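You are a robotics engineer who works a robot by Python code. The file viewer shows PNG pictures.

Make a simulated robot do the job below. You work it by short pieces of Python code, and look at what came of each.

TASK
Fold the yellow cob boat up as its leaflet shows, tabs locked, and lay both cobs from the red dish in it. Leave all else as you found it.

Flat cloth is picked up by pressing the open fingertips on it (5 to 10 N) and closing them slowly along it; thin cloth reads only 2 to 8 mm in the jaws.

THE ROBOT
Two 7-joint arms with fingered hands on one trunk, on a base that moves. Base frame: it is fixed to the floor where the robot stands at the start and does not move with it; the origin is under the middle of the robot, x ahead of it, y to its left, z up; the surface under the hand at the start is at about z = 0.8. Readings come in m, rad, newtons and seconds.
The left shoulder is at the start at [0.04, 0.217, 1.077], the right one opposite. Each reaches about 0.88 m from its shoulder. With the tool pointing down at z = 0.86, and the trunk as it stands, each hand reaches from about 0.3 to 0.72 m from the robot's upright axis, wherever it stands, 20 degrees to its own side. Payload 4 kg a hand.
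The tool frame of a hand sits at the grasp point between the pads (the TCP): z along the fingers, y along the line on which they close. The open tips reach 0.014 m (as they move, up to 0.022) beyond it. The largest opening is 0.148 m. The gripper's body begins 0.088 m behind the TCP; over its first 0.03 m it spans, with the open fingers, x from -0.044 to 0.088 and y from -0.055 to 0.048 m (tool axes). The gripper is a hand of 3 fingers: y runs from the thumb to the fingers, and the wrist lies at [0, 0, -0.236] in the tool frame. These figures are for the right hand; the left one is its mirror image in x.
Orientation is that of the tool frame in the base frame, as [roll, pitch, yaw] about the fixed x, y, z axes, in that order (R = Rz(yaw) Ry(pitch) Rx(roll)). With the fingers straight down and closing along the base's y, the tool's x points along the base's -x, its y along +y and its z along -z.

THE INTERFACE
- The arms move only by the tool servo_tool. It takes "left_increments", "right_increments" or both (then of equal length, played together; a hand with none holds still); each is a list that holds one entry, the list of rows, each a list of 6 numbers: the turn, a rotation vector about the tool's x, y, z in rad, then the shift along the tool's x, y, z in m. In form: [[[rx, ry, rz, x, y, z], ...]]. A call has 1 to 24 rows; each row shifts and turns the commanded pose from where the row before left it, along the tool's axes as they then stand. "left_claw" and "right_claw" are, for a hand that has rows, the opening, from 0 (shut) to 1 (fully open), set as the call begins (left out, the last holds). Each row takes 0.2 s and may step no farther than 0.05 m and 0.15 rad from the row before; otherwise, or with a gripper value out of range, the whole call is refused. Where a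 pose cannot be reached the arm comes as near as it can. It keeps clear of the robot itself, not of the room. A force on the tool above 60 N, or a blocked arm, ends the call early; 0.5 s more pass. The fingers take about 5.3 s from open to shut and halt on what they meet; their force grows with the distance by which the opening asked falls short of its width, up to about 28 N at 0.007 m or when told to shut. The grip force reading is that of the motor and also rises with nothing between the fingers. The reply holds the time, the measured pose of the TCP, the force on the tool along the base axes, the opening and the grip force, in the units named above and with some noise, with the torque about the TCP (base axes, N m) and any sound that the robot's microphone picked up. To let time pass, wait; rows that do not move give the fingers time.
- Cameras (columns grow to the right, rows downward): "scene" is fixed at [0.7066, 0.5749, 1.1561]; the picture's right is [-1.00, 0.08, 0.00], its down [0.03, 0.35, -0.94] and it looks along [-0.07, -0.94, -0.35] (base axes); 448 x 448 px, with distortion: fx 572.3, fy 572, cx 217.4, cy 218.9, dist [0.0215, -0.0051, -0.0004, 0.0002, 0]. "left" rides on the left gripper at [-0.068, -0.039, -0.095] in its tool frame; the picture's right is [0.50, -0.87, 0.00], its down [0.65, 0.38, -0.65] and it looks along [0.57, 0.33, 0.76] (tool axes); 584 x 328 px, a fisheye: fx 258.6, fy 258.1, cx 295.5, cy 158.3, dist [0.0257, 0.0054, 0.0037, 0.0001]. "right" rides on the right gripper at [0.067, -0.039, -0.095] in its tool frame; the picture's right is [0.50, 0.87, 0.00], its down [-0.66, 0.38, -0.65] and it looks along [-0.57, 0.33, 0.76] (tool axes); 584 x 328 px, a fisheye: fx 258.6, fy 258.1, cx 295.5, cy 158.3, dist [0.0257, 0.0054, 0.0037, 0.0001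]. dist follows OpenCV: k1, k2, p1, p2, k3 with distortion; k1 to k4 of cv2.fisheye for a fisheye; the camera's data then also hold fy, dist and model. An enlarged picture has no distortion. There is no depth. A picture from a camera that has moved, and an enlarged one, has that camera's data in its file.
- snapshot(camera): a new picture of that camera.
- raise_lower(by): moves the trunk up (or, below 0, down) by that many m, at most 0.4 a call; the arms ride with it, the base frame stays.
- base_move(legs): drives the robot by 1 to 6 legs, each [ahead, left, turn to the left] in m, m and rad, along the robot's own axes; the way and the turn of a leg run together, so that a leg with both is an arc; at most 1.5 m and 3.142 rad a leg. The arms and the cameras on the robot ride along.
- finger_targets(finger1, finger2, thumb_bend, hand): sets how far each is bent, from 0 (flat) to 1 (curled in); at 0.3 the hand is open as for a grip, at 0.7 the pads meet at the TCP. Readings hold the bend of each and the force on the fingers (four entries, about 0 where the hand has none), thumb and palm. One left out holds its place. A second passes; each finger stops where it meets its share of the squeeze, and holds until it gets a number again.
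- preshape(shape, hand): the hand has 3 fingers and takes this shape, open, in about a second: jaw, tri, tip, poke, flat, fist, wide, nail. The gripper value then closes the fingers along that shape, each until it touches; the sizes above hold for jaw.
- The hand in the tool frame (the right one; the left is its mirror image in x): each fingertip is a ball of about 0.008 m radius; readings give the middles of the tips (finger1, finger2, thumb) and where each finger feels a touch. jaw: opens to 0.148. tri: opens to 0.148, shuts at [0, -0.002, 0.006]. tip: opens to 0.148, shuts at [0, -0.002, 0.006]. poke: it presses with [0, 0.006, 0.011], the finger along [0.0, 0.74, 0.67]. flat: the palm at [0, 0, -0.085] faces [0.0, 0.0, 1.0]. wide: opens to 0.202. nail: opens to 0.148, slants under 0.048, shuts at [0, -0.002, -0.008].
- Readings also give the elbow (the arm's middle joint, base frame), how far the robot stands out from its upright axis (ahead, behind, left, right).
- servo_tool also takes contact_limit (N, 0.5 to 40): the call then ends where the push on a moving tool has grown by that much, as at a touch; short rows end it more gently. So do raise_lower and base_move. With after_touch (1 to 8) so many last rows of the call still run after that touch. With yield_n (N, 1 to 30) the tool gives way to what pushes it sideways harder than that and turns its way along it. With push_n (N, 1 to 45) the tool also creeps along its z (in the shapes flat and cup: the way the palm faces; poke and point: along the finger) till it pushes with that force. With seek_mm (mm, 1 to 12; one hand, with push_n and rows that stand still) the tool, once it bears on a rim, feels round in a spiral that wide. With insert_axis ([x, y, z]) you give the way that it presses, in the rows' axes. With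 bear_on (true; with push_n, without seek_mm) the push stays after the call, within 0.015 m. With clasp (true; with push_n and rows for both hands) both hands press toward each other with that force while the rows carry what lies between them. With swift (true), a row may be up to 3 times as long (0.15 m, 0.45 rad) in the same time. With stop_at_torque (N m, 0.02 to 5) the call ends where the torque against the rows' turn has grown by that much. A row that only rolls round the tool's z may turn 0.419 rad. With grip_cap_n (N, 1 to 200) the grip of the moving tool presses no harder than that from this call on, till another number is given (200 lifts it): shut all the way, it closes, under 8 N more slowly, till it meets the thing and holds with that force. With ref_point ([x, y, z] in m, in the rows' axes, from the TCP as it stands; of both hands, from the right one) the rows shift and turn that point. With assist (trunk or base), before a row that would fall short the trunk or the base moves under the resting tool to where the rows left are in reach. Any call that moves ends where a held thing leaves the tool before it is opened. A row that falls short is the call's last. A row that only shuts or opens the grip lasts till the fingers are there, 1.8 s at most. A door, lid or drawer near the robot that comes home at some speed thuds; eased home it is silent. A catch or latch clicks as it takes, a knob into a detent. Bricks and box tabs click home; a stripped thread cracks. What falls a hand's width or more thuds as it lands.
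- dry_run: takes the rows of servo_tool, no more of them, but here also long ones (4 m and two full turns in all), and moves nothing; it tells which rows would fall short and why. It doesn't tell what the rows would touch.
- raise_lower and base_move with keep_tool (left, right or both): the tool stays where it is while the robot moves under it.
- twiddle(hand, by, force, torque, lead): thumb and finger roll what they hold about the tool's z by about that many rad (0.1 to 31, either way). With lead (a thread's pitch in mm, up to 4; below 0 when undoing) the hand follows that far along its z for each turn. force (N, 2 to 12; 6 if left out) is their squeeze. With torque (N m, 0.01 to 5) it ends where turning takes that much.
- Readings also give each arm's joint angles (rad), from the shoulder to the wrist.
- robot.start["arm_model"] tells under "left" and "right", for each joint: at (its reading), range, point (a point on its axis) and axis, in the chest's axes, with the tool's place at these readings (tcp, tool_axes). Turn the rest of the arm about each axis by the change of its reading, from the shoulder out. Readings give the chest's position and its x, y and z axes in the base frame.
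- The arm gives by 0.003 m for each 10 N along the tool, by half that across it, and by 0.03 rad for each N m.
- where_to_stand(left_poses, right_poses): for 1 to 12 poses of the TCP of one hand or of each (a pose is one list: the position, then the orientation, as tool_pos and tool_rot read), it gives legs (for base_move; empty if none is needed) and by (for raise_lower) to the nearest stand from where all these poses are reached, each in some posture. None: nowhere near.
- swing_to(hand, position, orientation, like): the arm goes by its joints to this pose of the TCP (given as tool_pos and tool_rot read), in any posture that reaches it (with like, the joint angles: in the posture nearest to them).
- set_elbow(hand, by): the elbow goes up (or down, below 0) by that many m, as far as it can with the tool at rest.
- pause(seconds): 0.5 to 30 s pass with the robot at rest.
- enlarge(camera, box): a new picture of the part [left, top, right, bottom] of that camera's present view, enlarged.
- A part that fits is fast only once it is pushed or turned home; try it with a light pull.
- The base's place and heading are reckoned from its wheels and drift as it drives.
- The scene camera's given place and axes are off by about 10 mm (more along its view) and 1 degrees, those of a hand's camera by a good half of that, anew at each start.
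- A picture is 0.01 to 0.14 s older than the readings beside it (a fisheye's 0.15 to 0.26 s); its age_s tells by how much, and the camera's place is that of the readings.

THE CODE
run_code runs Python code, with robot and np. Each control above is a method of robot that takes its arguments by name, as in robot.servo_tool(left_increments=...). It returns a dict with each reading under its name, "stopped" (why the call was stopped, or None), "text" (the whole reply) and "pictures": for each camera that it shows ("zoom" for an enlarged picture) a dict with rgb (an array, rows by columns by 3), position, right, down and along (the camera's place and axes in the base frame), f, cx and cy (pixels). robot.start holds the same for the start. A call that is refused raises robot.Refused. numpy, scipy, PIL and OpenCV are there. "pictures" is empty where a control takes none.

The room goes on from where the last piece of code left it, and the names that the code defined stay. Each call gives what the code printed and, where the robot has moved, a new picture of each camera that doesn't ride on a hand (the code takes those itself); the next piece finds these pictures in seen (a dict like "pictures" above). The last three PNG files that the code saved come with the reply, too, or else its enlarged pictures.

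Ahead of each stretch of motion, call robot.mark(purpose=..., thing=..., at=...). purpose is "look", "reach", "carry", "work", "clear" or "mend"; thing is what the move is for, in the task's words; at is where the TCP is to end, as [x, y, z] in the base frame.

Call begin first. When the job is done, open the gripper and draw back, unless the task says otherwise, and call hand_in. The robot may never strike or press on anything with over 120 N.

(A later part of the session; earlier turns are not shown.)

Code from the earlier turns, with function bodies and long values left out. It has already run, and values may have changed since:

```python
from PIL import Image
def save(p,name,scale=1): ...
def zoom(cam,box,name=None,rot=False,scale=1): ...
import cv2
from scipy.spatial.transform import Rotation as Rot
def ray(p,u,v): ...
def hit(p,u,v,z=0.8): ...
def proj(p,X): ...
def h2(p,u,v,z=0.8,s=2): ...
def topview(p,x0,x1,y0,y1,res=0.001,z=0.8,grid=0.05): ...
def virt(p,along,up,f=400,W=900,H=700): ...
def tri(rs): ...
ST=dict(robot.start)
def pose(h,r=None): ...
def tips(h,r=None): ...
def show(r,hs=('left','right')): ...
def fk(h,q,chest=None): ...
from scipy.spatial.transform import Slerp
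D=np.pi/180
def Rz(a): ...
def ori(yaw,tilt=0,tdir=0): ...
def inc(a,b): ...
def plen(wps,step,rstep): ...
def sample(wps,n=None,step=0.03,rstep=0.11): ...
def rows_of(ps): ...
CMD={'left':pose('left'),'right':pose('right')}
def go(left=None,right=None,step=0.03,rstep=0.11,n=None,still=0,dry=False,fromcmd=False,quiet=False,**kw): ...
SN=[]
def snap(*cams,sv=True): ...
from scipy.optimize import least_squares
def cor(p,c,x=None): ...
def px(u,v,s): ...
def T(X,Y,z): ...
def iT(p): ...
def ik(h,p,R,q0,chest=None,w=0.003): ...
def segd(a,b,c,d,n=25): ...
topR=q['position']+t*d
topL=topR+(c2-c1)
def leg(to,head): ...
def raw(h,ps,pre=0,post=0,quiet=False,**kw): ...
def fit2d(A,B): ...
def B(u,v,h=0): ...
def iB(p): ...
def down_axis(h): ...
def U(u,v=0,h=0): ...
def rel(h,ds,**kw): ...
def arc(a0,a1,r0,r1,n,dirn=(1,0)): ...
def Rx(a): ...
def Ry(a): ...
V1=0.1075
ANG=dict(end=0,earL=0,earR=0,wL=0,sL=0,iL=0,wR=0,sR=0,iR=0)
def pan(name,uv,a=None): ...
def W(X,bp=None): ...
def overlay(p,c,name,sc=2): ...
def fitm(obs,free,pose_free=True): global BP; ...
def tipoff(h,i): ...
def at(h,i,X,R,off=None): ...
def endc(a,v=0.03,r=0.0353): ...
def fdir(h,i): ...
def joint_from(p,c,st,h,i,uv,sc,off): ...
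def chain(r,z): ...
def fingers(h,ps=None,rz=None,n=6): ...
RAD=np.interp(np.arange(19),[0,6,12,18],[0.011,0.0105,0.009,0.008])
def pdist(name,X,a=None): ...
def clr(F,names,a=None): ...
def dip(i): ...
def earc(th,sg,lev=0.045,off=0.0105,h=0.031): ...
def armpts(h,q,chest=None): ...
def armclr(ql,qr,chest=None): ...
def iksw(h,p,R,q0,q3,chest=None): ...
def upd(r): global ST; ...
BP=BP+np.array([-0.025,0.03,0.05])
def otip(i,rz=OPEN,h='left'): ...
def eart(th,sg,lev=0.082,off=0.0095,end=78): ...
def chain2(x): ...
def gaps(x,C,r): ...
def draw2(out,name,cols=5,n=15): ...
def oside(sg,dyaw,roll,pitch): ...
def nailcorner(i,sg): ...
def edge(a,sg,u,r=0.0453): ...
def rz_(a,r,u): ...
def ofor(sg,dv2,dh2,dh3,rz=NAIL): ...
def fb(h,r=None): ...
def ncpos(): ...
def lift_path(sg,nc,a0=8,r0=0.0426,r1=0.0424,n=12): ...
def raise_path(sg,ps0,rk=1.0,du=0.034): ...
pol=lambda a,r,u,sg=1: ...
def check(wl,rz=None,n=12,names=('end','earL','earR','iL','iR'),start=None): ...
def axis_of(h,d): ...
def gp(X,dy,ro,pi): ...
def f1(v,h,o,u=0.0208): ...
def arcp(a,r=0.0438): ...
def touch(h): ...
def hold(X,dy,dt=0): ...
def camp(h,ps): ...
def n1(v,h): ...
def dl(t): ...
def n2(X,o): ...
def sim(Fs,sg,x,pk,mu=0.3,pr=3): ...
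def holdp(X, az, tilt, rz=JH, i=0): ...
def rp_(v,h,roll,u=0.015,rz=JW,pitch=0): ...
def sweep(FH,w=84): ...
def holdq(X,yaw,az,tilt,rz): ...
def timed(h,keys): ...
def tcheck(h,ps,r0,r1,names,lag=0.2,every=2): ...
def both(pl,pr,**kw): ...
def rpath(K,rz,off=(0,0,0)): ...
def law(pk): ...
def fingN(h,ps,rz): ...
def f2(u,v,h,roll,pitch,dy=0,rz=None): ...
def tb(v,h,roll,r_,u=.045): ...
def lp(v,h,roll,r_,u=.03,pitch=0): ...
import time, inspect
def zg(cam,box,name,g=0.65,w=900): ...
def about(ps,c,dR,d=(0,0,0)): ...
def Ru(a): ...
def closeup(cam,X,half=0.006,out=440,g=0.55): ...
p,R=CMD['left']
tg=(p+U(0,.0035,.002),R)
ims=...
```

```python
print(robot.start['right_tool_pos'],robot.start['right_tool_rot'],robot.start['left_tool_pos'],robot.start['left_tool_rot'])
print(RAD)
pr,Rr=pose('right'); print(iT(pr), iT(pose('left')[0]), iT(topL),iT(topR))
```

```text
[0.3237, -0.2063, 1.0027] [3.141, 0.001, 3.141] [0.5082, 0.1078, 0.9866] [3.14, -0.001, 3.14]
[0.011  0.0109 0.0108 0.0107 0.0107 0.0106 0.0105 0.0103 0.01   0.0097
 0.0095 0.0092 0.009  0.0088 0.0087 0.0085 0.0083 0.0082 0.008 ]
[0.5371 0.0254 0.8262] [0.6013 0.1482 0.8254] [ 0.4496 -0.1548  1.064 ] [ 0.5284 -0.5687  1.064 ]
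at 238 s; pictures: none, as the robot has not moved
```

```python
pr,Rr=pose('right')
park=(T(.2,-.2,.99),ori(5,8,5))
k1=(pr+[0,0,.003],Rr); k2=(pr+U(-.008,0,.06),Rr); k3=(T(.46,.01,.94),Rr); k4=(T(.29,-.06,.98),ori(5,15,5))
psr=timed('right',[(3,k1),(7,k2),(10,k3),(15,k4),(21,park)])
p,R=CMD['left']; pm,_=pose('left')
l1=(p+U(-.001,-.003,.002),R); l2=(l1[0]+T(.108,0,0),R)
def ease(a,b,n):
    s=(1-np.cos(np.linspace(0,np.pi,n+1)))/2; sl=Slerp([0,1],Rot.from_matrix([a[1],b[1]]))
    return [(a[0]+(b[0]-a[0])*t,sl(min(t,1)).as_matrix()) for t in s]
psl=sample([(p,R),l1],2)+[l1]*6+ease(l1,l2,13)[1:]
print(len(psl),len(psr),iB(p),iB(pm),iB(l1[0]))
print(robot.dry_run(left_increments=[rows_of(psl)],right_increments=[rows_of(psr)])['text'])
ql=np.array(ST['left_joint angles']);qr=np.array(ST['right_joint angles'])
for i in range(0,22,2):
    ql,e1=iksw('left',*psl[i],ql,ql[2]);qr,e2=iksw('right',*psr[i],qr,qr[2])
    a,ra=armpts('right',qr); st=np.vstack([np.linspace(topL,topR,30),np.linspace(topL,T(.36,-.19,.8),20)])
    F=fingers('right',psr[i],(min(.082,.008+.014*.2*i),.006)); Fl=fingers('left',psl[i])
    print(i,round(e1,4),round(e2,4),armclr(ql,qr),'R-stand',round(float(np.min(np.linalg.norm(a[:,None]-st[None],axis=-1)-ra[:,None])),3),round(float(np.min(np.linalg.norm(W(F.reshape(-1,3))[:,None]-st[None],axis=-1))),3),'ff',round(float(np.min(np.linalg.norm(F.reshape(-1,1,3)-Fl.reshape(1,-1,3),axis=-1))),3),'low',F[:,:,2].min().round(3),qr.round(2))
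```

```text
22 22 [0.0182 0.0692 0.0209] [0.0169 0.0662 0.0242] [0.0172 0.0662 0.0229]
every row is in reach
left fingertips at the last pose, as now bent (base frame): [[0.696, 0.22, 0.82], [0.685, 0.219, 0.82], [0.692, 0.202, 0.817]]
right fingertips at the last pose, as now bent (base frame): [[0.215, -0.176, 0.981], [0.227, -0.175, 0.984], [0.221, -0.193, 0.982]]
0 0.0 0.0 (0.05, 0.243) R-stand 0.072 0.187 ff 0.072 low 0.017 [ 1.52 -0.3  -1.62  1.26 -2.44  1.55  2.19]
2 0.0 0.0 (0.047, 0.24) R-stand 0.073 0.186 ff 0.065 low 0.017 [ 1.53 -0.3  -1.62  1.26 -2.44  1.55  2.19]
4 0.0 0.0 (0.049, 0.24) R-stand 0.077 0.182 ff 0.062 low 0.03 [ 1.57 -0.3  -1.62  1.28 -2.4   1.56  2.2 ]
6 0.0 0.0 (0.055, 0.24) R-stand 0.087 0.173 ff 0.063 low 0.056 [ 1.65 -0.29 -1.62  1.3  -2.33  1.56  2.21]
8 0.0 0.0 (0.062, 0.24) R-stand 0.108 0.152 ff 0.086 low 0.086 [ 1.75 -0.24 -1.62  1.44 -2.26  1.58  2.28]
10 0.0 0.0 (0.105, 0.243) R-stand 0.124 0.118 ff 0.139 low 0.12 [ 1.87 -0.15 -1.62  1.65 -2.17  1.57  2.41]
12 0.0 0.0 (0.187, 0.252) R-stand 0.121 0.1 ff 0.222 low 0.136 [ 1.97 -0.02 -1.62  1.89 -2.03  1.57  2.5 ]
14 0.0 0.0 (0.212, 0.266) R-stand 0.144 0.116 ff 0.311 low 0.153 [ 2.08  0.11 -1.62  2.09 -1.87  1.53  2.56]
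16 0.0 0.0 (0.237, 0.282) R-stand 0.166 0.141 ff 0.389 low 0.164 [ 2.13  0.25 -1.62  2.23 -1.76  1.52  2.53]
18 0.0 0.0 (0.277, 0.296) R-stand 0.179 0.139 ff 0.451 low 0.168 [ 2.13  0.41 -1.62  2.3  -1.72  1.57  2.41]
20 0.0 0.0 (0.32, 0.304) R-stand 0.202 0.148 ff 0.503 low 0.172 [ 2.13  0.58 -1.62  2.34 -1.69  1.64  2.26]
at 238 s; pictures: scene
```

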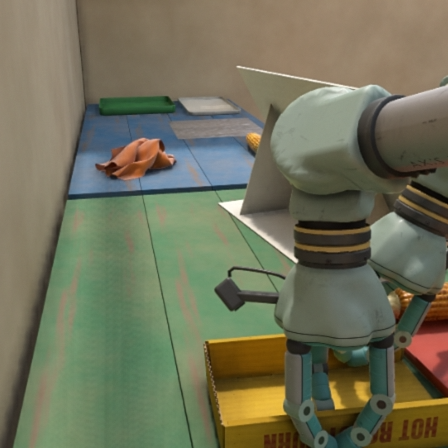

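```python
l1=(p+U(-.001,-.003,.0025),R); l2=(l1[0]+T(.108,0,0),R)
psl=sample([(p,R),l1],2)+[l1]*8
robot.mark(purpose='clear',thing='right wall of the cob boat',at=[float(x) for x in park[0]])
r=both(psl,psr[:11],right_claw=1.0)
CMD['left']=l1;CMD['right']=psr[10]
print([iB(t).round(4) for t in tips('left')], touch('left'), fb('left'), fb('right'))
s=snap('left','right',sv=True)
zc=zg('scene',[190,300,448,448],'z3.png')
```

```text
t 240.2 stopped: None
left pos [0.5841, 0.2048, 0.8253] rot [2.927, 0.004, -3.094] F [-0.5, 1.5, 4.0] w 0.0069 gf 10.5 ff [0.0, 0.0, 0.0, 0.0, 10.0, 0.0] bend [0.71, 0.71, 0.66]
  tips(tool) [[-0.0045, 0.0046, 0.0047], [0.0058, 0.0039, 0.0055], [0.0001, -0.0137, 0.0048]] elbow [0.4426, 0.3824, 1.1398] q [1.909, 0.894, -2.149, 1.653, -2.0, 1.742, -0.902]
right pos [0.4595, 0.0561, 0.9379] rot [-3.139, 0.432, -3.06] F [0.3, 1.0, 0.1] w 0.1472 gf 0.0 ff [0.1, 0.1, 0.0, 0.1, 0.0, 0.0] bend [0.29, 0.3, 0.31]
  tips(tool) [[0.0728, 0.0407, 0.0056], [-0.0711, 0.0407, 0.0061], [-0.0001, -0.0827, 0.006]] elbow [0.2636, -0.2131, 1.1408] q [1.752, -0.159, -1.499, 1.641, -2.354, 1.772, 2.295]
  * left_touch [None, None, [-0.0002, -0.0095, 0.0061]]
  * left joints allow a turn about the tool's z of [2.094, -4.363]
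  * right joints allow a turn about the tool's z of [1.047, -5.585]
[array([0.0212, 0.0714, 0.0205]), array([0.0109, 0.071 , 0.0195]), array([0.0165, 0.0536, 0.0165])] [None, None, array([0.0168, 0.058 , 0.0161])] [-0.4156  1.5255  4.    ] [0.3553 0.9817 0.1   ]
snap 70
at 240 s; pictures: scene, left.png, right.png, z3.png
```

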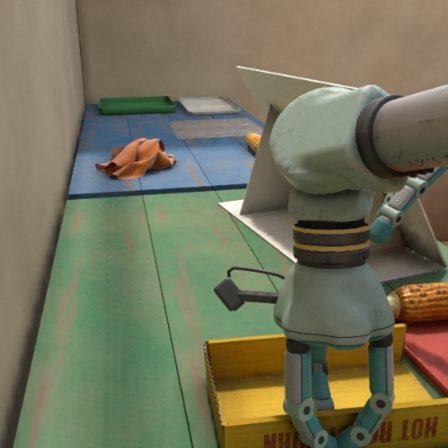

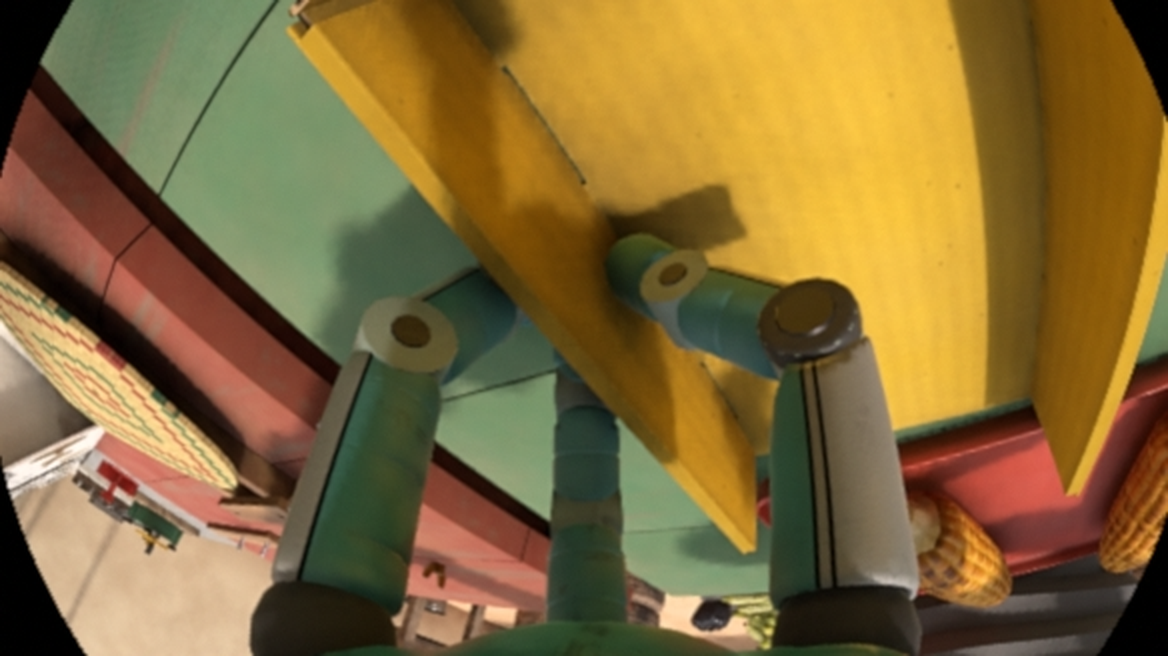

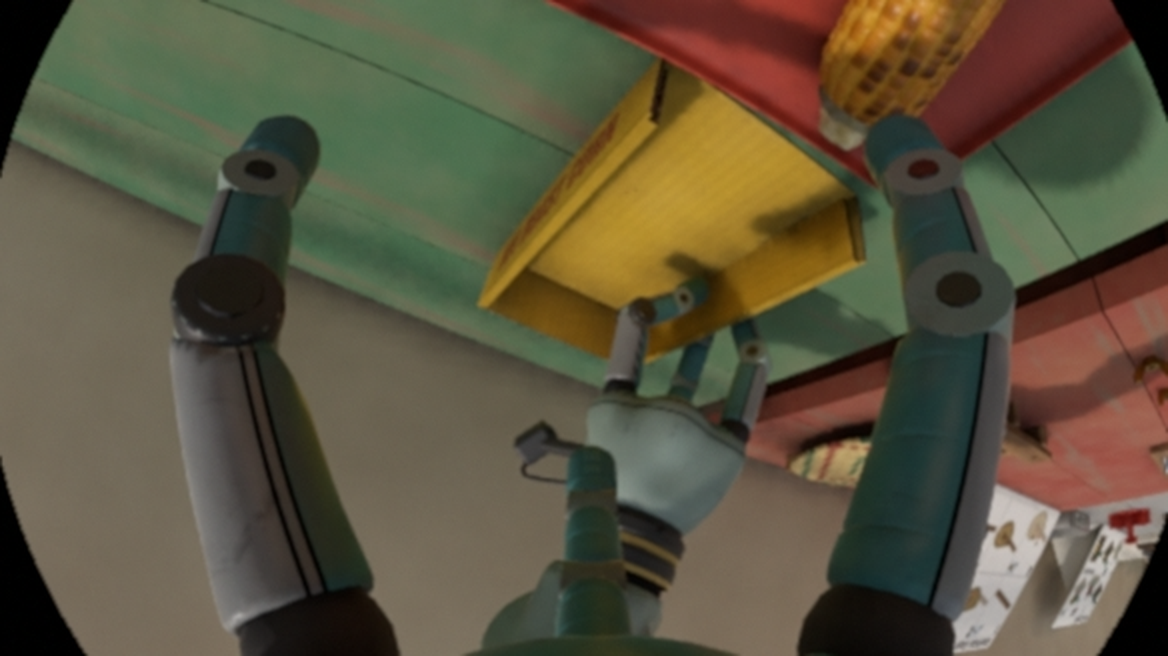

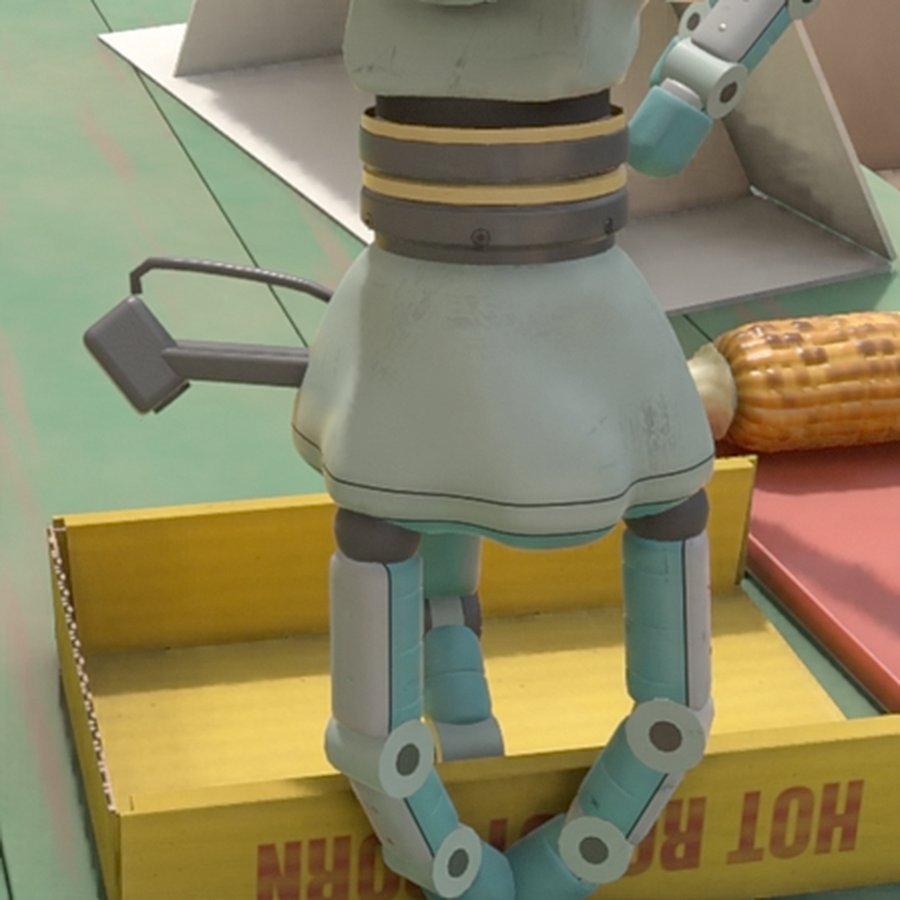

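```python
ims=[closeup('scene',(.0394,-.0575,.001)),closeup('left',(.0394,-.0575,.001)),closeup('scene',(.0738,-.0575,.001)),closeup('scene',(-.0738,-.0575,.001)),closeup('left',(-.0394,-.0575,.001)),closeup('left',(.0394,.0575,.001))]
Image.fromarray(np.vstack([np.hstack([i[0] for i in ims[:3]]),np.hstack([i[0] for i in ims[3:]])])).save('cmp.png')
za=zg('right',[300,15,360,75],'z.png')
zb=zg('right',[390,85,450,145],'z2.png')
```

```text
scene cam in blank [0.163 0.434 0.352] px/mm 5.9
left cam in blank [0.085 0.002 0.113] px/mm 10.7
scene cam in blank [0.163 0.434 0.352] px/mm 5.9
scene cam in blank [0.163 0.434 0.352] px/mm 5.7
left cam in blank [0.085 0.002 0.113] px/mm 9.0
left cam in blank [0.085 0.002 0.113] px/mm 16.8
at 240 s; pictures: cmp.png, z.png, z2.png
```

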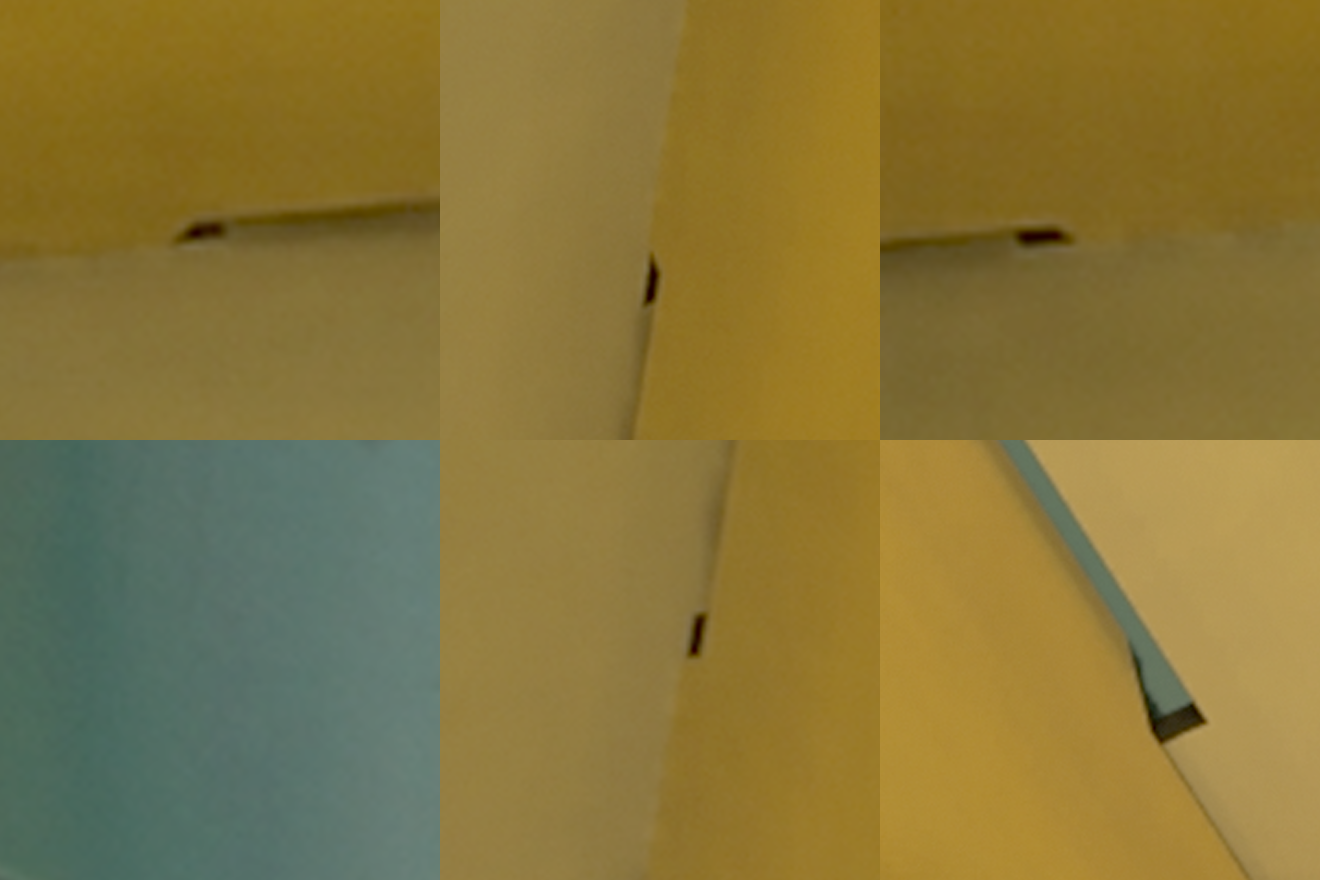

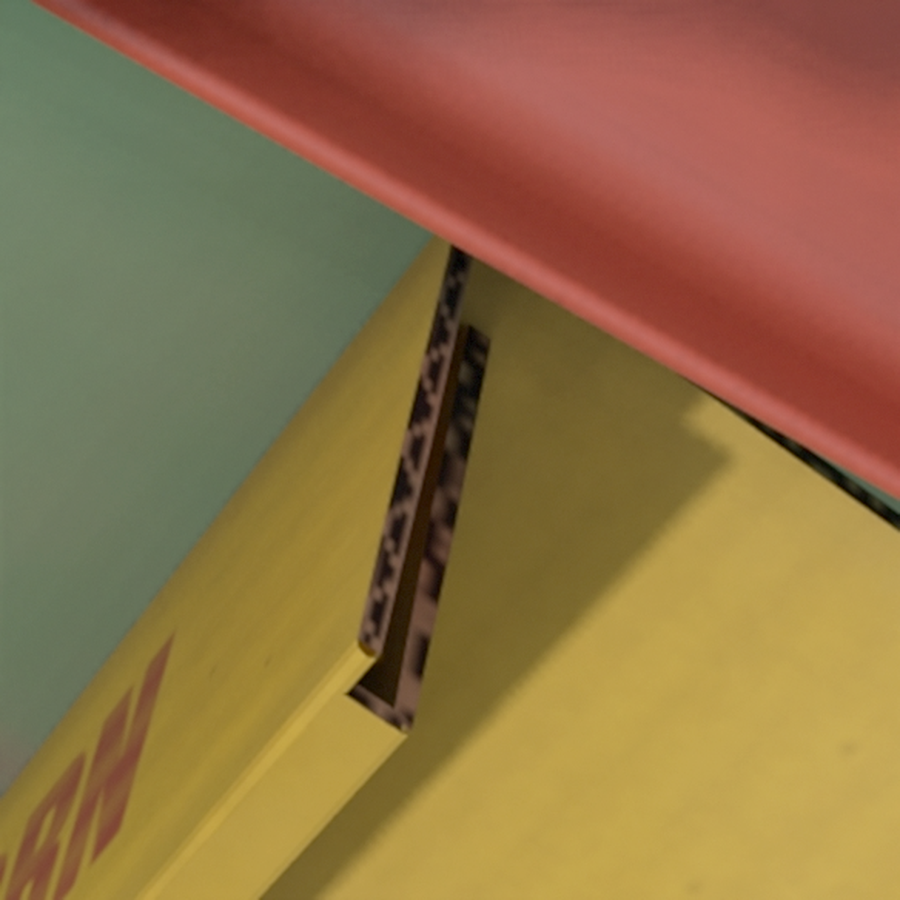

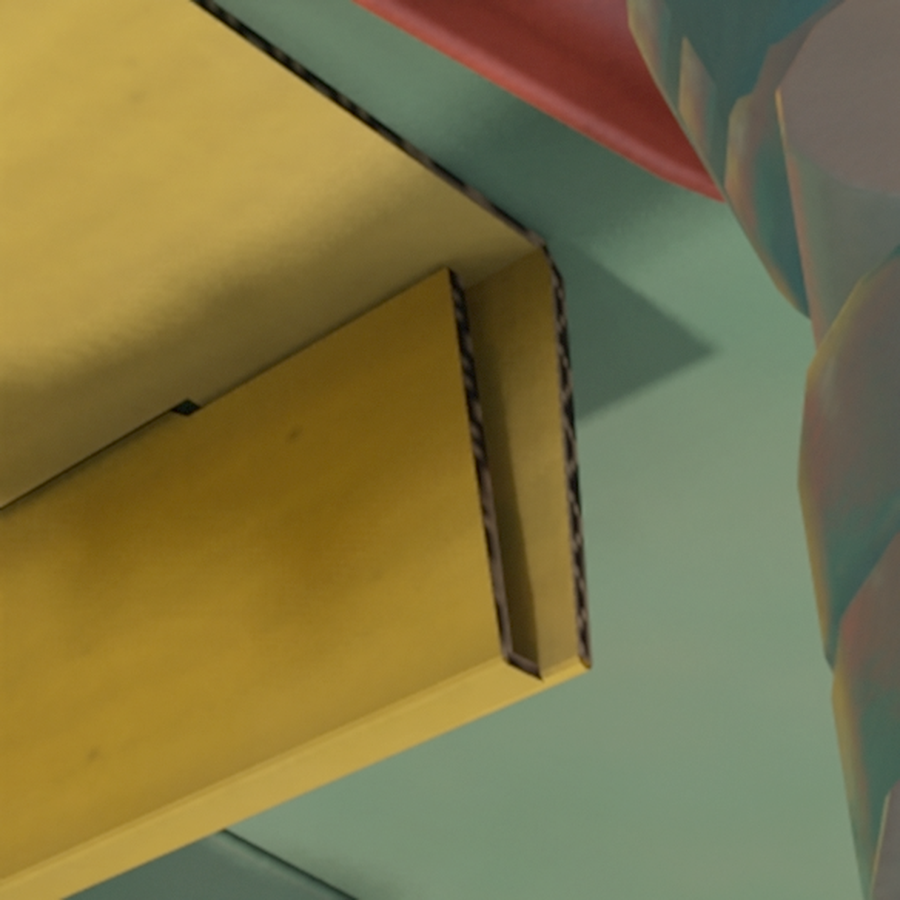

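```python
p,R=CMD['left']; l1=(p+U(0,.0005,.002),R); l2=(l1[0]+T(.108,0,0),R)
psl=[(p,R)]+ease(l1,l2,12)
psr2=timed('right',[(5,k4),(13,park)]); psr2[0]=CMD['right']
robot.mark(purpose='carry',thing='cob boat',at=[float(x) for x in l2[0]])
r=both(psl,psr2)
CMD['left']=l2;CMD['right']=park
print(iT(pose('left')[0]),fb('left'))
s=snap('scene','left','right')
```

```text
t 243.4 stopped: None
left pos [0.6925, 0.216, 0.8287] rot [2.926, 0.004, -3.096] F [0.1, 0.5, 0.4] w 0.0066 gf 10.4 ff [0.0, 0.1, 0.1, 0.1, 10.2, 0.0] bend [0.71, 0.71, 0.66]
  tips(tool) [[-0.0049, 0.0022, 0.0049], [0.0058, 0.0039, 0.0055], [0.0004, -0.0146, 0.0049]] elbow [0.4652, 0.3192, 1.1226] q [1.806, 0.717, -2.154, 1.052, -1.89, 1.737, -1.326]
right pos [0.2222, -0.1809, 0.9865] rot [3.138, 0.132, -3.05] F [-1.0, 0.3, 0.2] w 0.1472 gf 0.1 ff [0.0, 0.1, 0.0, 0.0, 0.0, 0.0] bend [0.29, 0.3, 0.31]
  tips(tool) [[0.0728, 0.0407, 0.0056], [-0.0711, 0.0407, 0.0061], [-0.0001, -0.0827, 0.006]] elbow [0.091, -0.4405, 1.1683] q [1.847, 0.63, -1.283, 2.344, -1.916, 2.063, 2.082]
  * left_touch [None, None, [0.0003, -0.0089, 0.0058]]
  * left joints allow a turn about the tool's z of [1.571, -4.712]
  * right joints allow a turn about the tool's z of [1.396, -5.061]
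[0.71   0.1486 0.8287] [0.1277 0.4937 0.4   ]
snap 71
at 243 s; pictures: scene, scene.png, left.png, right.png
```

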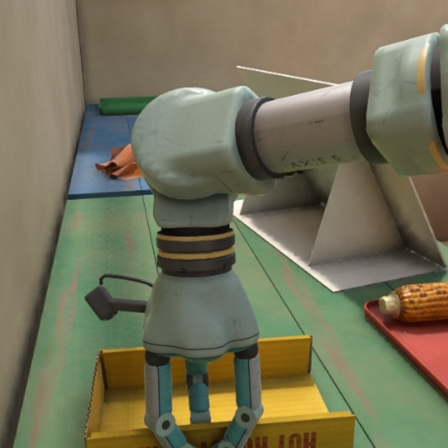

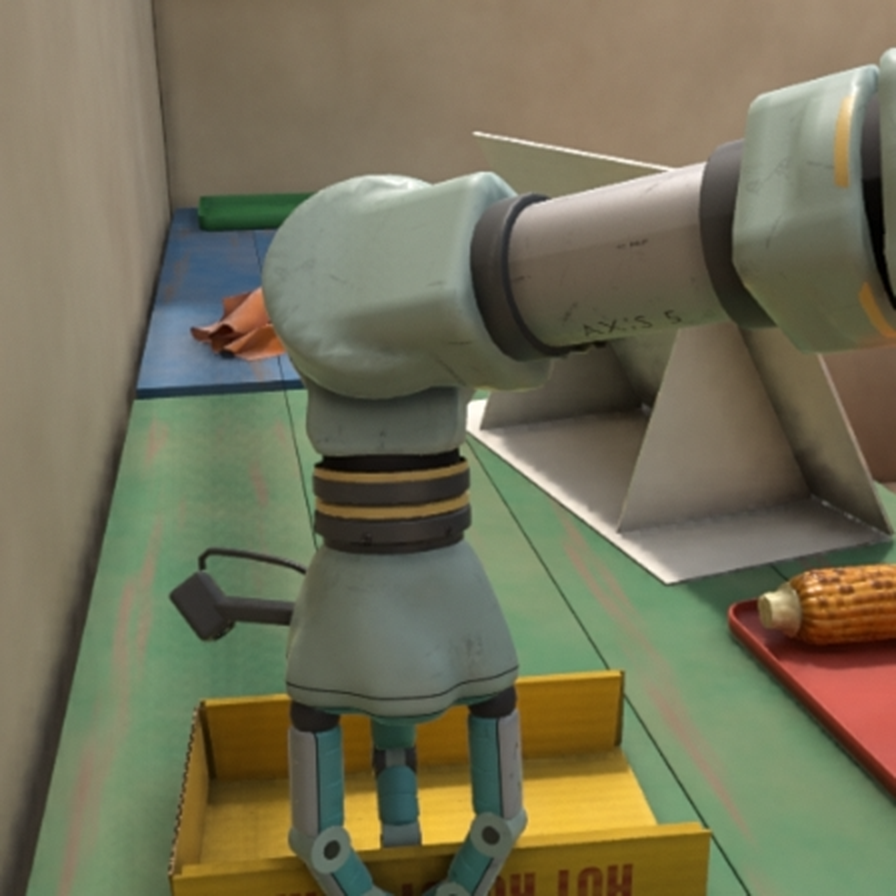

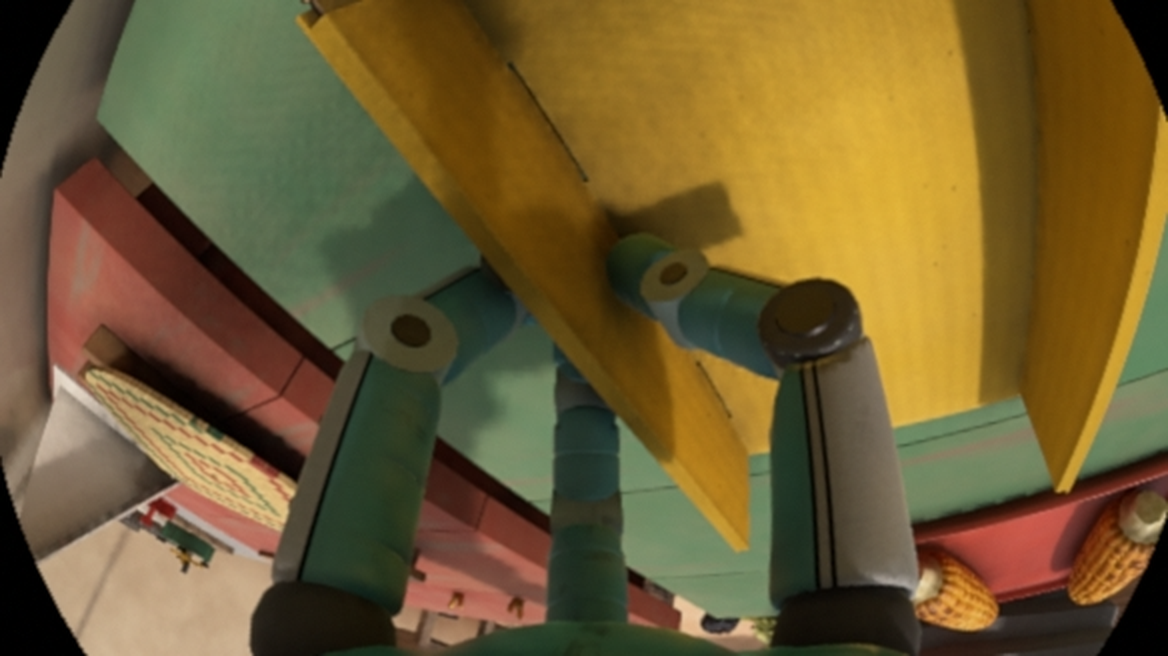

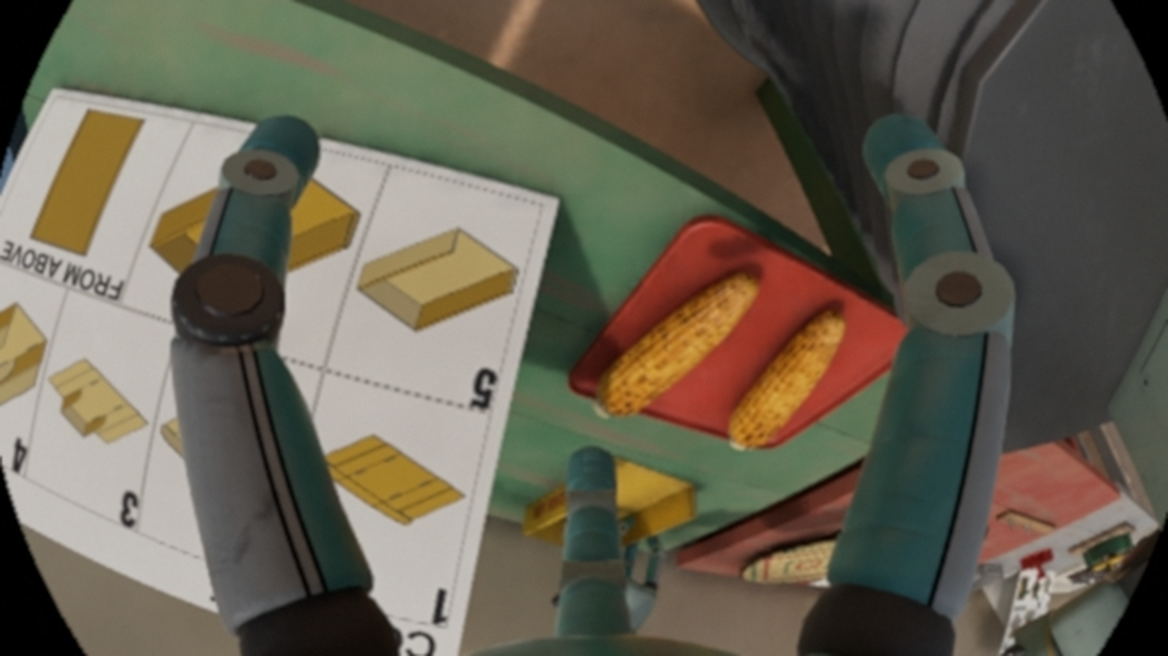

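```python
zR=zg('right',[280,85,450,245],'z.png',g=0.85)
zL=zg('left',[450,220,584,328],'z2.png',g=0.85)
zS=zg('scene',[355,255,448,348],'z3.png',g=0.85)
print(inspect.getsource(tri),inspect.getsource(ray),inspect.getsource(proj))
print([iT(cor(z,c)['position']).round(3) for z,c in((zR,'right'),(zL,'left'),(zS,'scene'))])
```

```text
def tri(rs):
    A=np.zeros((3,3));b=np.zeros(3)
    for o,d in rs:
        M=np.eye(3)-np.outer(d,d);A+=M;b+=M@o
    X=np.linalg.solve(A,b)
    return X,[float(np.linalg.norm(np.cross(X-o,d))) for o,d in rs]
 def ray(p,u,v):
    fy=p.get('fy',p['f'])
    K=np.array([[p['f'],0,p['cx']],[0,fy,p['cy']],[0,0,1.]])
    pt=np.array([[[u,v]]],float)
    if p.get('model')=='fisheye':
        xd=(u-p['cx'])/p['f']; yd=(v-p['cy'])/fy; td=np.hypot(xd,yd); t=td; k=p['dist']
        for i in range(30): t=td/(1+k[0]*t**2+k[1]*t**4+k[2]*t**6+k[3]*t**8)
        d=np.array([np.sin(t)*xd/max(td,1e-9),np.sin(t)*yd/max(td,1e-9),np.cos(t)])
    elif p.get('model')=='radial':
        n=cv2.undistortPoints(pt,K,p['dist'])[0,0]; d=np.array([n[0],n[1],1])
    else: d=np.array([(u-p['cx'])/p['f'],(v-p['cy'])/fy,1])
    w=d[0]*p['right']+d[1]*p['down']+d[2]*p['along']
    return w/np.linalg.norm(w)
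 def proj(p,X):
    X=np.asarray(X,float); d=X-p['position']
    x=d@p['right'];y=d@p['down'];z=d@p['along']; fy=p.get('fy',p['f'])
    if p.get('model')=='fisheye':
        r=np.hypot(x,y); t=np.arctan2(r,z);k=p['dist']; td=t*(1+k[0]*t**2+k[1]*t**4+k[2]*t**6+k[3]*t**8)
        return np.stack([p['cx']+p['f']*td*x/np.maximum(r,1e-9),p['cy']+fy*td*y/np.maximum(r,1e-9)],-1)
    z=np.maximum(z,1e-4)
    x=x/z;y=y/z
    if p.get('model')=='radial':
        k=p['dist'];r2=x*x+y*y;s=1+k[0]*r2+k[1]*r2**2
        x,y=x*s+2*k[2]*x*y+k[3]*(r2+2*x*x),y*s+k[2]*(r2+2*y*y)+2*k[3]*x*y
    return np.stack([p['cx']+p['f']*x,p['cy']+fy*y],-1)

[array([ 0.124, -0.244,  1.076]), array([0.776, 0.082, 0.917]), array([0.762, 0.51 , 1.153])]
at 243 s; pictures: z.png, z2.png, z3.png
```

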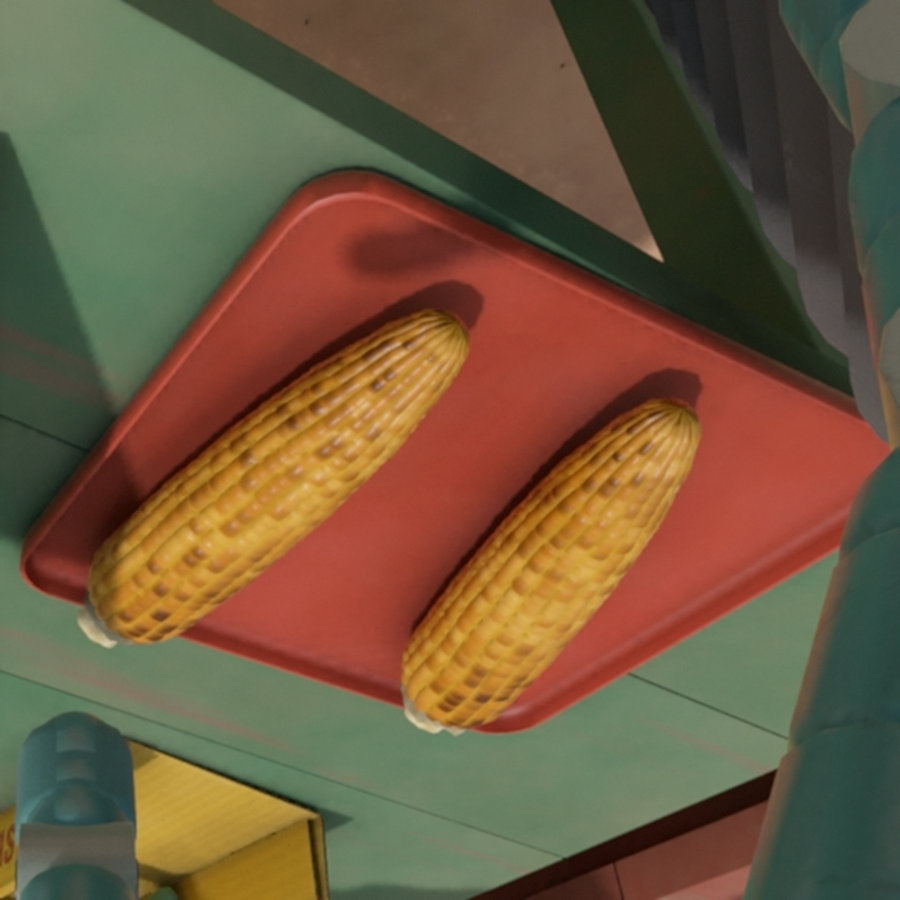

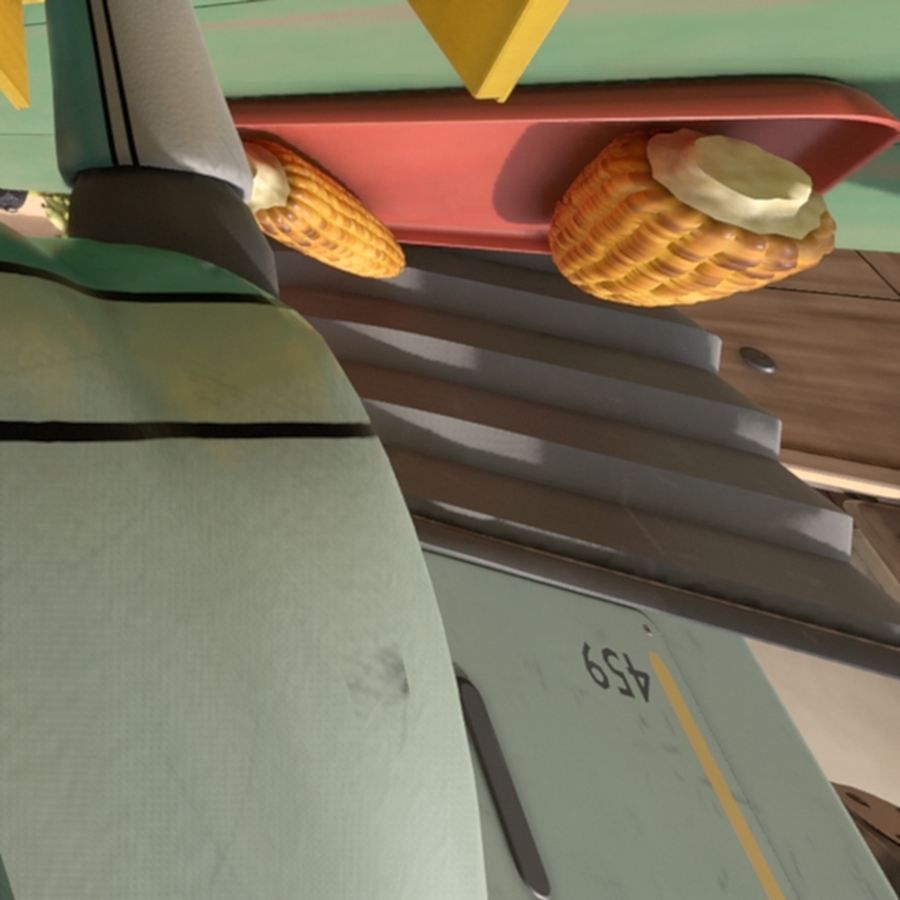

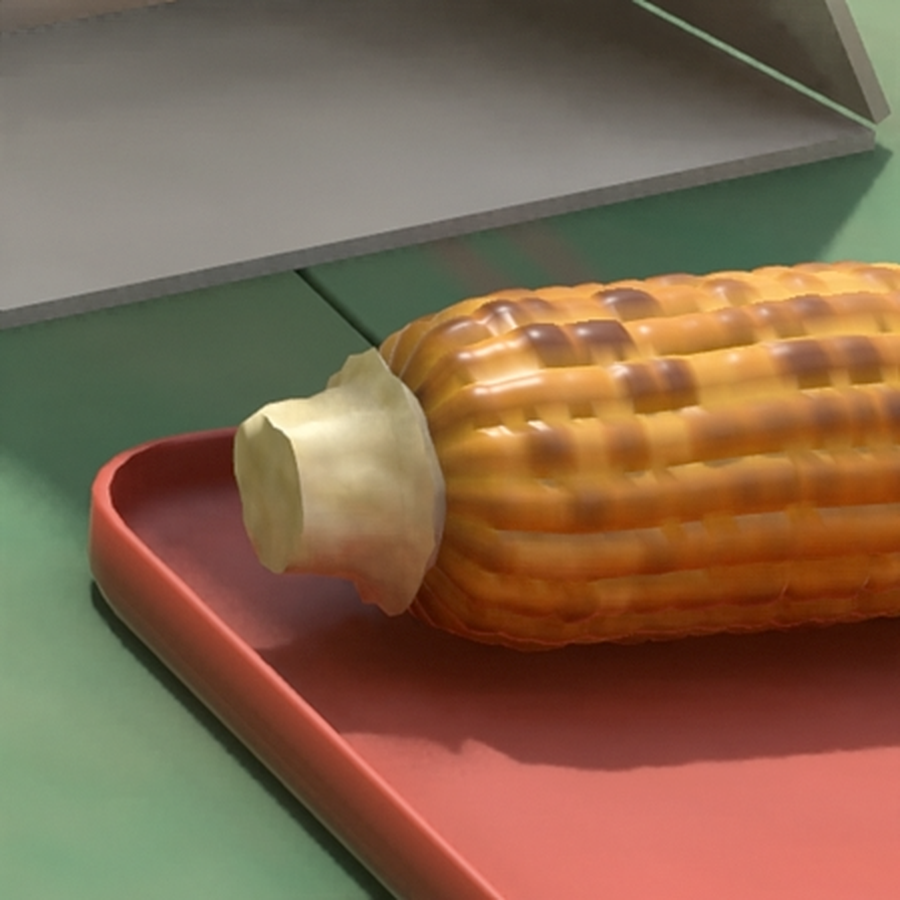

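```python
sR=900/584;sS=900/448
sil={2:[('right',zR,sR,[(425,309),(380,328),(330,360),(280,393),(230,430),(180,474),(130,519),(98,555),(89,585),(140,642),(170,637),(220,606),(270,567),(320,527),(370,481),(410,436),(445,392),(464,360),(468,340),(460,320),(445,311)]),
        ('scene',zS,sS,[(385,345),(440,310),(520,290),(680,274),(850,263),(420,612),(470,640),(540,651),(700,638),(880,617)]),
        ('left',zL,sR,[(552,240),(575,180),(620,137),(600,298),(680,304),(760,286),(828,250)])],
     1:[('right',zR,sR,[(650,400),(610,425),(560,468),(510,519),(460,579),(420,628),(403,665),(470,728),(500,713),(550,667),(600,606),(640,552),(675,494),(697,450),(700,420),(685,403)]),
        ('left',zL,sR,[(280,143),(330,180),(380,221),(405,258),(385,278),(340,268),(290,246)]),
        ('right',SN[70]['right'],2,[(848,3),(823,50),(1002,3),(970,48),(930,100)])]}
S=np.array([0,.004,.012,.03,.06,.09,.12,.145,.157,.165])/.165
def cobres(x):
    o=[];prof=np.r_[0.004,x[14:23]]
    for j,k in enumerate((1,2)):
        A=x[7*j:7*j+3];Bq=x[7*j+3:7*j+6];sc=x[7*j+6]
        s=np.linspace(0,1,166);C=A+(Bq-A)*s[:,None];rr=sc*np.interp(s,S,prof);ax=(Bq-A)/np.linalg.norm(Bq-A)
        for c,p,scl,pts in sil[k]:
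            q=cor(p,c)
            for uv in pts:
                d=iT(ray(q,*px(*uv,scl)));O=iT(q['position'])
                t0=((A+Bq)/2-O)@d;Pq=O+d*np.linspace(t0-.11,t0+.11,440)[:,None]
                a=(Pq-A)@ax;rad=np.linalg.norm(Pq-A-a[:,None]*ax,axis=1);Ln=np.linalg.norm(Bq-A)
                dd=np.hypot(a[:,None]-s[None]*Ln,rad[:,None]-rr[None]).min(1);ins=(a>0)&(a<Ln)&(rad<np.interp(a,s*Ln,rr))
                o.append(np.where(ins,-dd,dd).min())
        o+=[0.3*(A[2]-Bq[2]),0.01*(sc-1),1.0*((A[2]+Bq[2])/2-rr.max()-.803)]
    return np.array(o)
x0=np.r_[.29,.04,.828,.44,.085,.828,1,.29,-.045,.828,.45,-.06,.828,1,[.009,.013,.018,.022,.024,.024,.0235,.021,.016]]
so=least_squares(cobres,x0,x_scale=np.r_[[.001]*6,.05,[.001]*6,.05,[.001]*9],max_nfev=20)
x=so.x;print(x[:7].round(4),x[7:14].round(4),x[14:].round(4),np.abs(so.fun).max(),so.fun.std())
COB={1:x[:7],2:x[7:14]};PROF=np.r_[.004,x[14:]]
for k in COB: d=COB[k][3:6]-COB[k][:3];print(k,np.linalg.norm(d),np.arctan2(d[1],d[0])/D)
X,e=tri([(cor(zS,'scene')['position'],ray(cor(zS,'scene'),*px(268,493,sS))),(cor(zL,'left')['position'],ray(cor(zL,'left'),*px(750,168,sR)))]);print('stem end 2',iT(X),e)
```

```text
[0.2666 0.0305 0.8254 0.4458 0.0952 0.8221 1.0037] [ 0.2765 -0.0487  0.8246  0.4556 -0.0528  0.8253  1.0053] [0.0098 0.0118 0.0161 0.0198 0.0219 0.0219 0.0216 0.016  0.0097] 0.0018770975547815303 0.0007002917925117006
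1 0.19046829795208126 19.85969543290861
2 0.17918970876157092 -1.2836591435044205
stem end 2 [ 0.4613 -0.055   0.8238] [0.0002074668256155773, 0.00020746682561561224]
at 243 s; pictures: none, as the robot has not moved
```

```python
def hit(c,p,sc,uv,z):
    q=cor(p,c);d=ray(q,*px(*uv,sc));return iT(q['position']+d*(z-q['position'][2])/d[2]).round(4)
print('tips',hit('right',zR,sR,(692,416),.824),hit('right',zR,sR,(460,325),.824),'stems',hit('right',zR,sR,(425,715),.824),hit('right',zR,sR,(100,625),.824))
print('right rim',[hit('right',zR,sR,uv,.8135) for uv in [(30,552),(160,385),(300,207)]])
print('near rim',[hit('right',zR,sR,uv,.8135) for uv in [(390,198),(620,308),(850,417)]])
print('left rim',[hit('right',zR,sR,uv,.8135) for uv in [(535,724),(690,634),(835,549)]])
print('far rim',[hit('right',zR,sR,uv,.8135) for uv in [(60,599),(200,643),(400,707)]])
# finger fit in the boat
RC=.022; rg=(RC+.0058)/.75
def grasp_pose(C,R): return (C-R@np.array([0,-rg/4,.005]),R)
ANG.update(wL=90,sL=90,iL=90,wR=90,sR=90,iR=90,earL=90)
def fit(v,h,roll,v1=None,dr=0):
    ps=grasp_pose(W(np.array([0,v,h])),oside(1,0,roll,0));F=fingers('left',ps,(rg+dr,.006))
    c=clr(F,('iL','sL','iR','sR','base'));m=min(min(x) for x in c.values())
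    if v1 is not None: m=min(m,1000*float(np.min(np.hypot(F[...,1]-v1,F[...,2]-.0232)-RC-RAD)),1000*(np.hypot(v-v1,h-.0232)-2*RC))
    return min(m,1000*(.0575-abs(v)-RC))
for roll in (0,15,25,35):
    print('first',roll,[(h,next((round(v,3) for v in np.arange(-.036,0,.001) if fit(v,h,roll)>0.5),None)) for h in (.0232,.027,.031,.035)])
for v1 in (-.0355,-.029,-.022):
    for roll in (-10,0,10,20):
        print('second',v1,roll,next(((round(h,3),round(v,3)) for h in np.arange(.023,.06,.002) for v in np.arange(.008,.036,.0015) if fit(v,h,roll,v1)>0),None))
```

```text
tips [0.2671 0.0371 0.824 ] [ 0.2762 -0.0468  0.824 ] stems [0.4503 0.096  0.824 ] [ 0.4685 -0.0521  0.824 ]
right rim [array([ 0.4546, -0.0915,  0.8135]), array([ 0.3521, -0.0992,  0.8135]), array([ 0.2729, -0.1049,  0.8135])]
near rim [array([ 0.2579, -0.0864,  0.8135]), array([ 0.2532, -0.0051,  0.8135]), array([0.2475, 0.0889, 0.8135])]
left rim [array([0.4426, 0.1539, 0.8135]), array([0.3574, 0.1492, 0.8135]), array([0.2929, 0.1453, 0.8135])]
far rim [array([ 0.4757, -0.0668,  0.8135]), array([ 0.4711, -0.0033,  0.8135]), array([0.4647, 0.0968, 0.8135])]
first 0 [(0.0232, np.float64(-0.006)), (0.027, np.float64(-0.008)), (0.031, np.float64(-0.009)), (0.035, np.float64(-0.012))]
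first 15 [(0.0232, np.float64(-0.016)), (0.027, np.float64(-0.017)), (0.031, np.float64(-0.019)), (0.035, np.float64(-0.02))]
first 25 [(0.0232, np.float64(-0.021)), (0.027, np.float64(-0.022)), (0.031, np.float64(-0.022)), (0.035, np.float64(-0.023))]
first 35 [(0.0232, None), (0.027, np.float64(-0.025)), (0.031, np.float64(-0.026)), (0.035, np.float64(-0.028))]
second -0.0355 -10 (np.float64(0.043), np.float64(0.022))
second -0.0355 0 (np.float64(0.041), np.float64(0.018))
second -0.0355 10 (np.float64(0.041), np.float64(0.014))
second -0.0355 20 (np.float64(0.039), np.float64(0.01))
second -0.029 -10 (np.float64(0.047), np.float64(0.023))
second -0.029 0 (np.float64(0.047), np.float64(0.018))
second -0.029 10 (np.float64(0.045), np.float64(0.015))
second -0.029 20 (np.float64(0.043), np.float64(0.011))
second -0.022 -10 (np.float64(0.049), np.float64(0.029))
second -0.022 0 (np.float64(0.049), np.float64(0.023))
second -0.022 10 (np.float64(0.047), np.float64(0.018))
second -0.022 20 (np.float64(0.049), np.float64(0.014))
at 243 s; pictures: none, as the robot has not moved
```

```python
sc_=SN[71]['scene']
BP=BP+np.r_[T(.108,0,0)[:2],0]
fitm([('scene',sc_,2,(205,700),'wR',(.1065,-V1)),('scene',sc_,2,(622,671),'wR',(-.1065,-V1)),('scene',sc_,2,(710,831),'wL',(-.1065,V1)),('scene',sc_,2,(173,877),'wL',(.1065,V1))],[])
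print([iB(t).round(4) for t in tips('left')])
p,R=CMD['left']
a=(p+U(0,.001,.001),R); b=(p+U(0,.003,.03),oside(1,0,-6,0)); c=(p+U(-.012,.002,.07),oside(1,0,0,0))
psl=timed('left',[(2,a),(5,b),(8,c)]);psl[0]=(p,R)
robot.mark(purpose='clear',thing='left wall of the cob boat',at=[float(x) for x in c[0]])
r=raw('left',psl,left_claw=0.57)
s=snap('scene','left')
```

```text
BP [0.688  0.0784 0.8012] 1.45 {'end': 87.5, 'earL': 90, 'earR': 90, 'wL': 90, 'sL': 90, 'iL': 90, 'wR': 90, 'sR': 90, 'iR': 90} res mm [1.9 1.6 1.3 1.2]
[array([0.0218, 0.0749, 0.0232]), array([0.0111, 0.0765, 0.0229]), array([0.0169, 0.0584, 0.0196])]
t 245.6 stopped: None
left pos [0.6793, 0.2148, 0.8967] rot [3.139, -0.002, -3.117] F [0.0, -0.3, 0.1] w 0.0844 gf 0.0 ff [0.0, 0.1, 0.0, 0.0, 0.0, 0.0] bend [0.47, 0.47, 0.47]
  tips(tool) [[-0.0437, 0.0248, 0.0061], [0.044, 0.0244, 0.0059], [-0.0007, -0.0505, 0.0053]] elbow [0.4438, 0.3743, 1.1537] q [1.944, 0.86, -2.079, 1.166, -1.815, 1.772, -1.396]
  * left joints allow a turn about the tool's z of [1.571, -4.538]
snap 72
at 246 s; pictures: scene, scene.png, left.png
```

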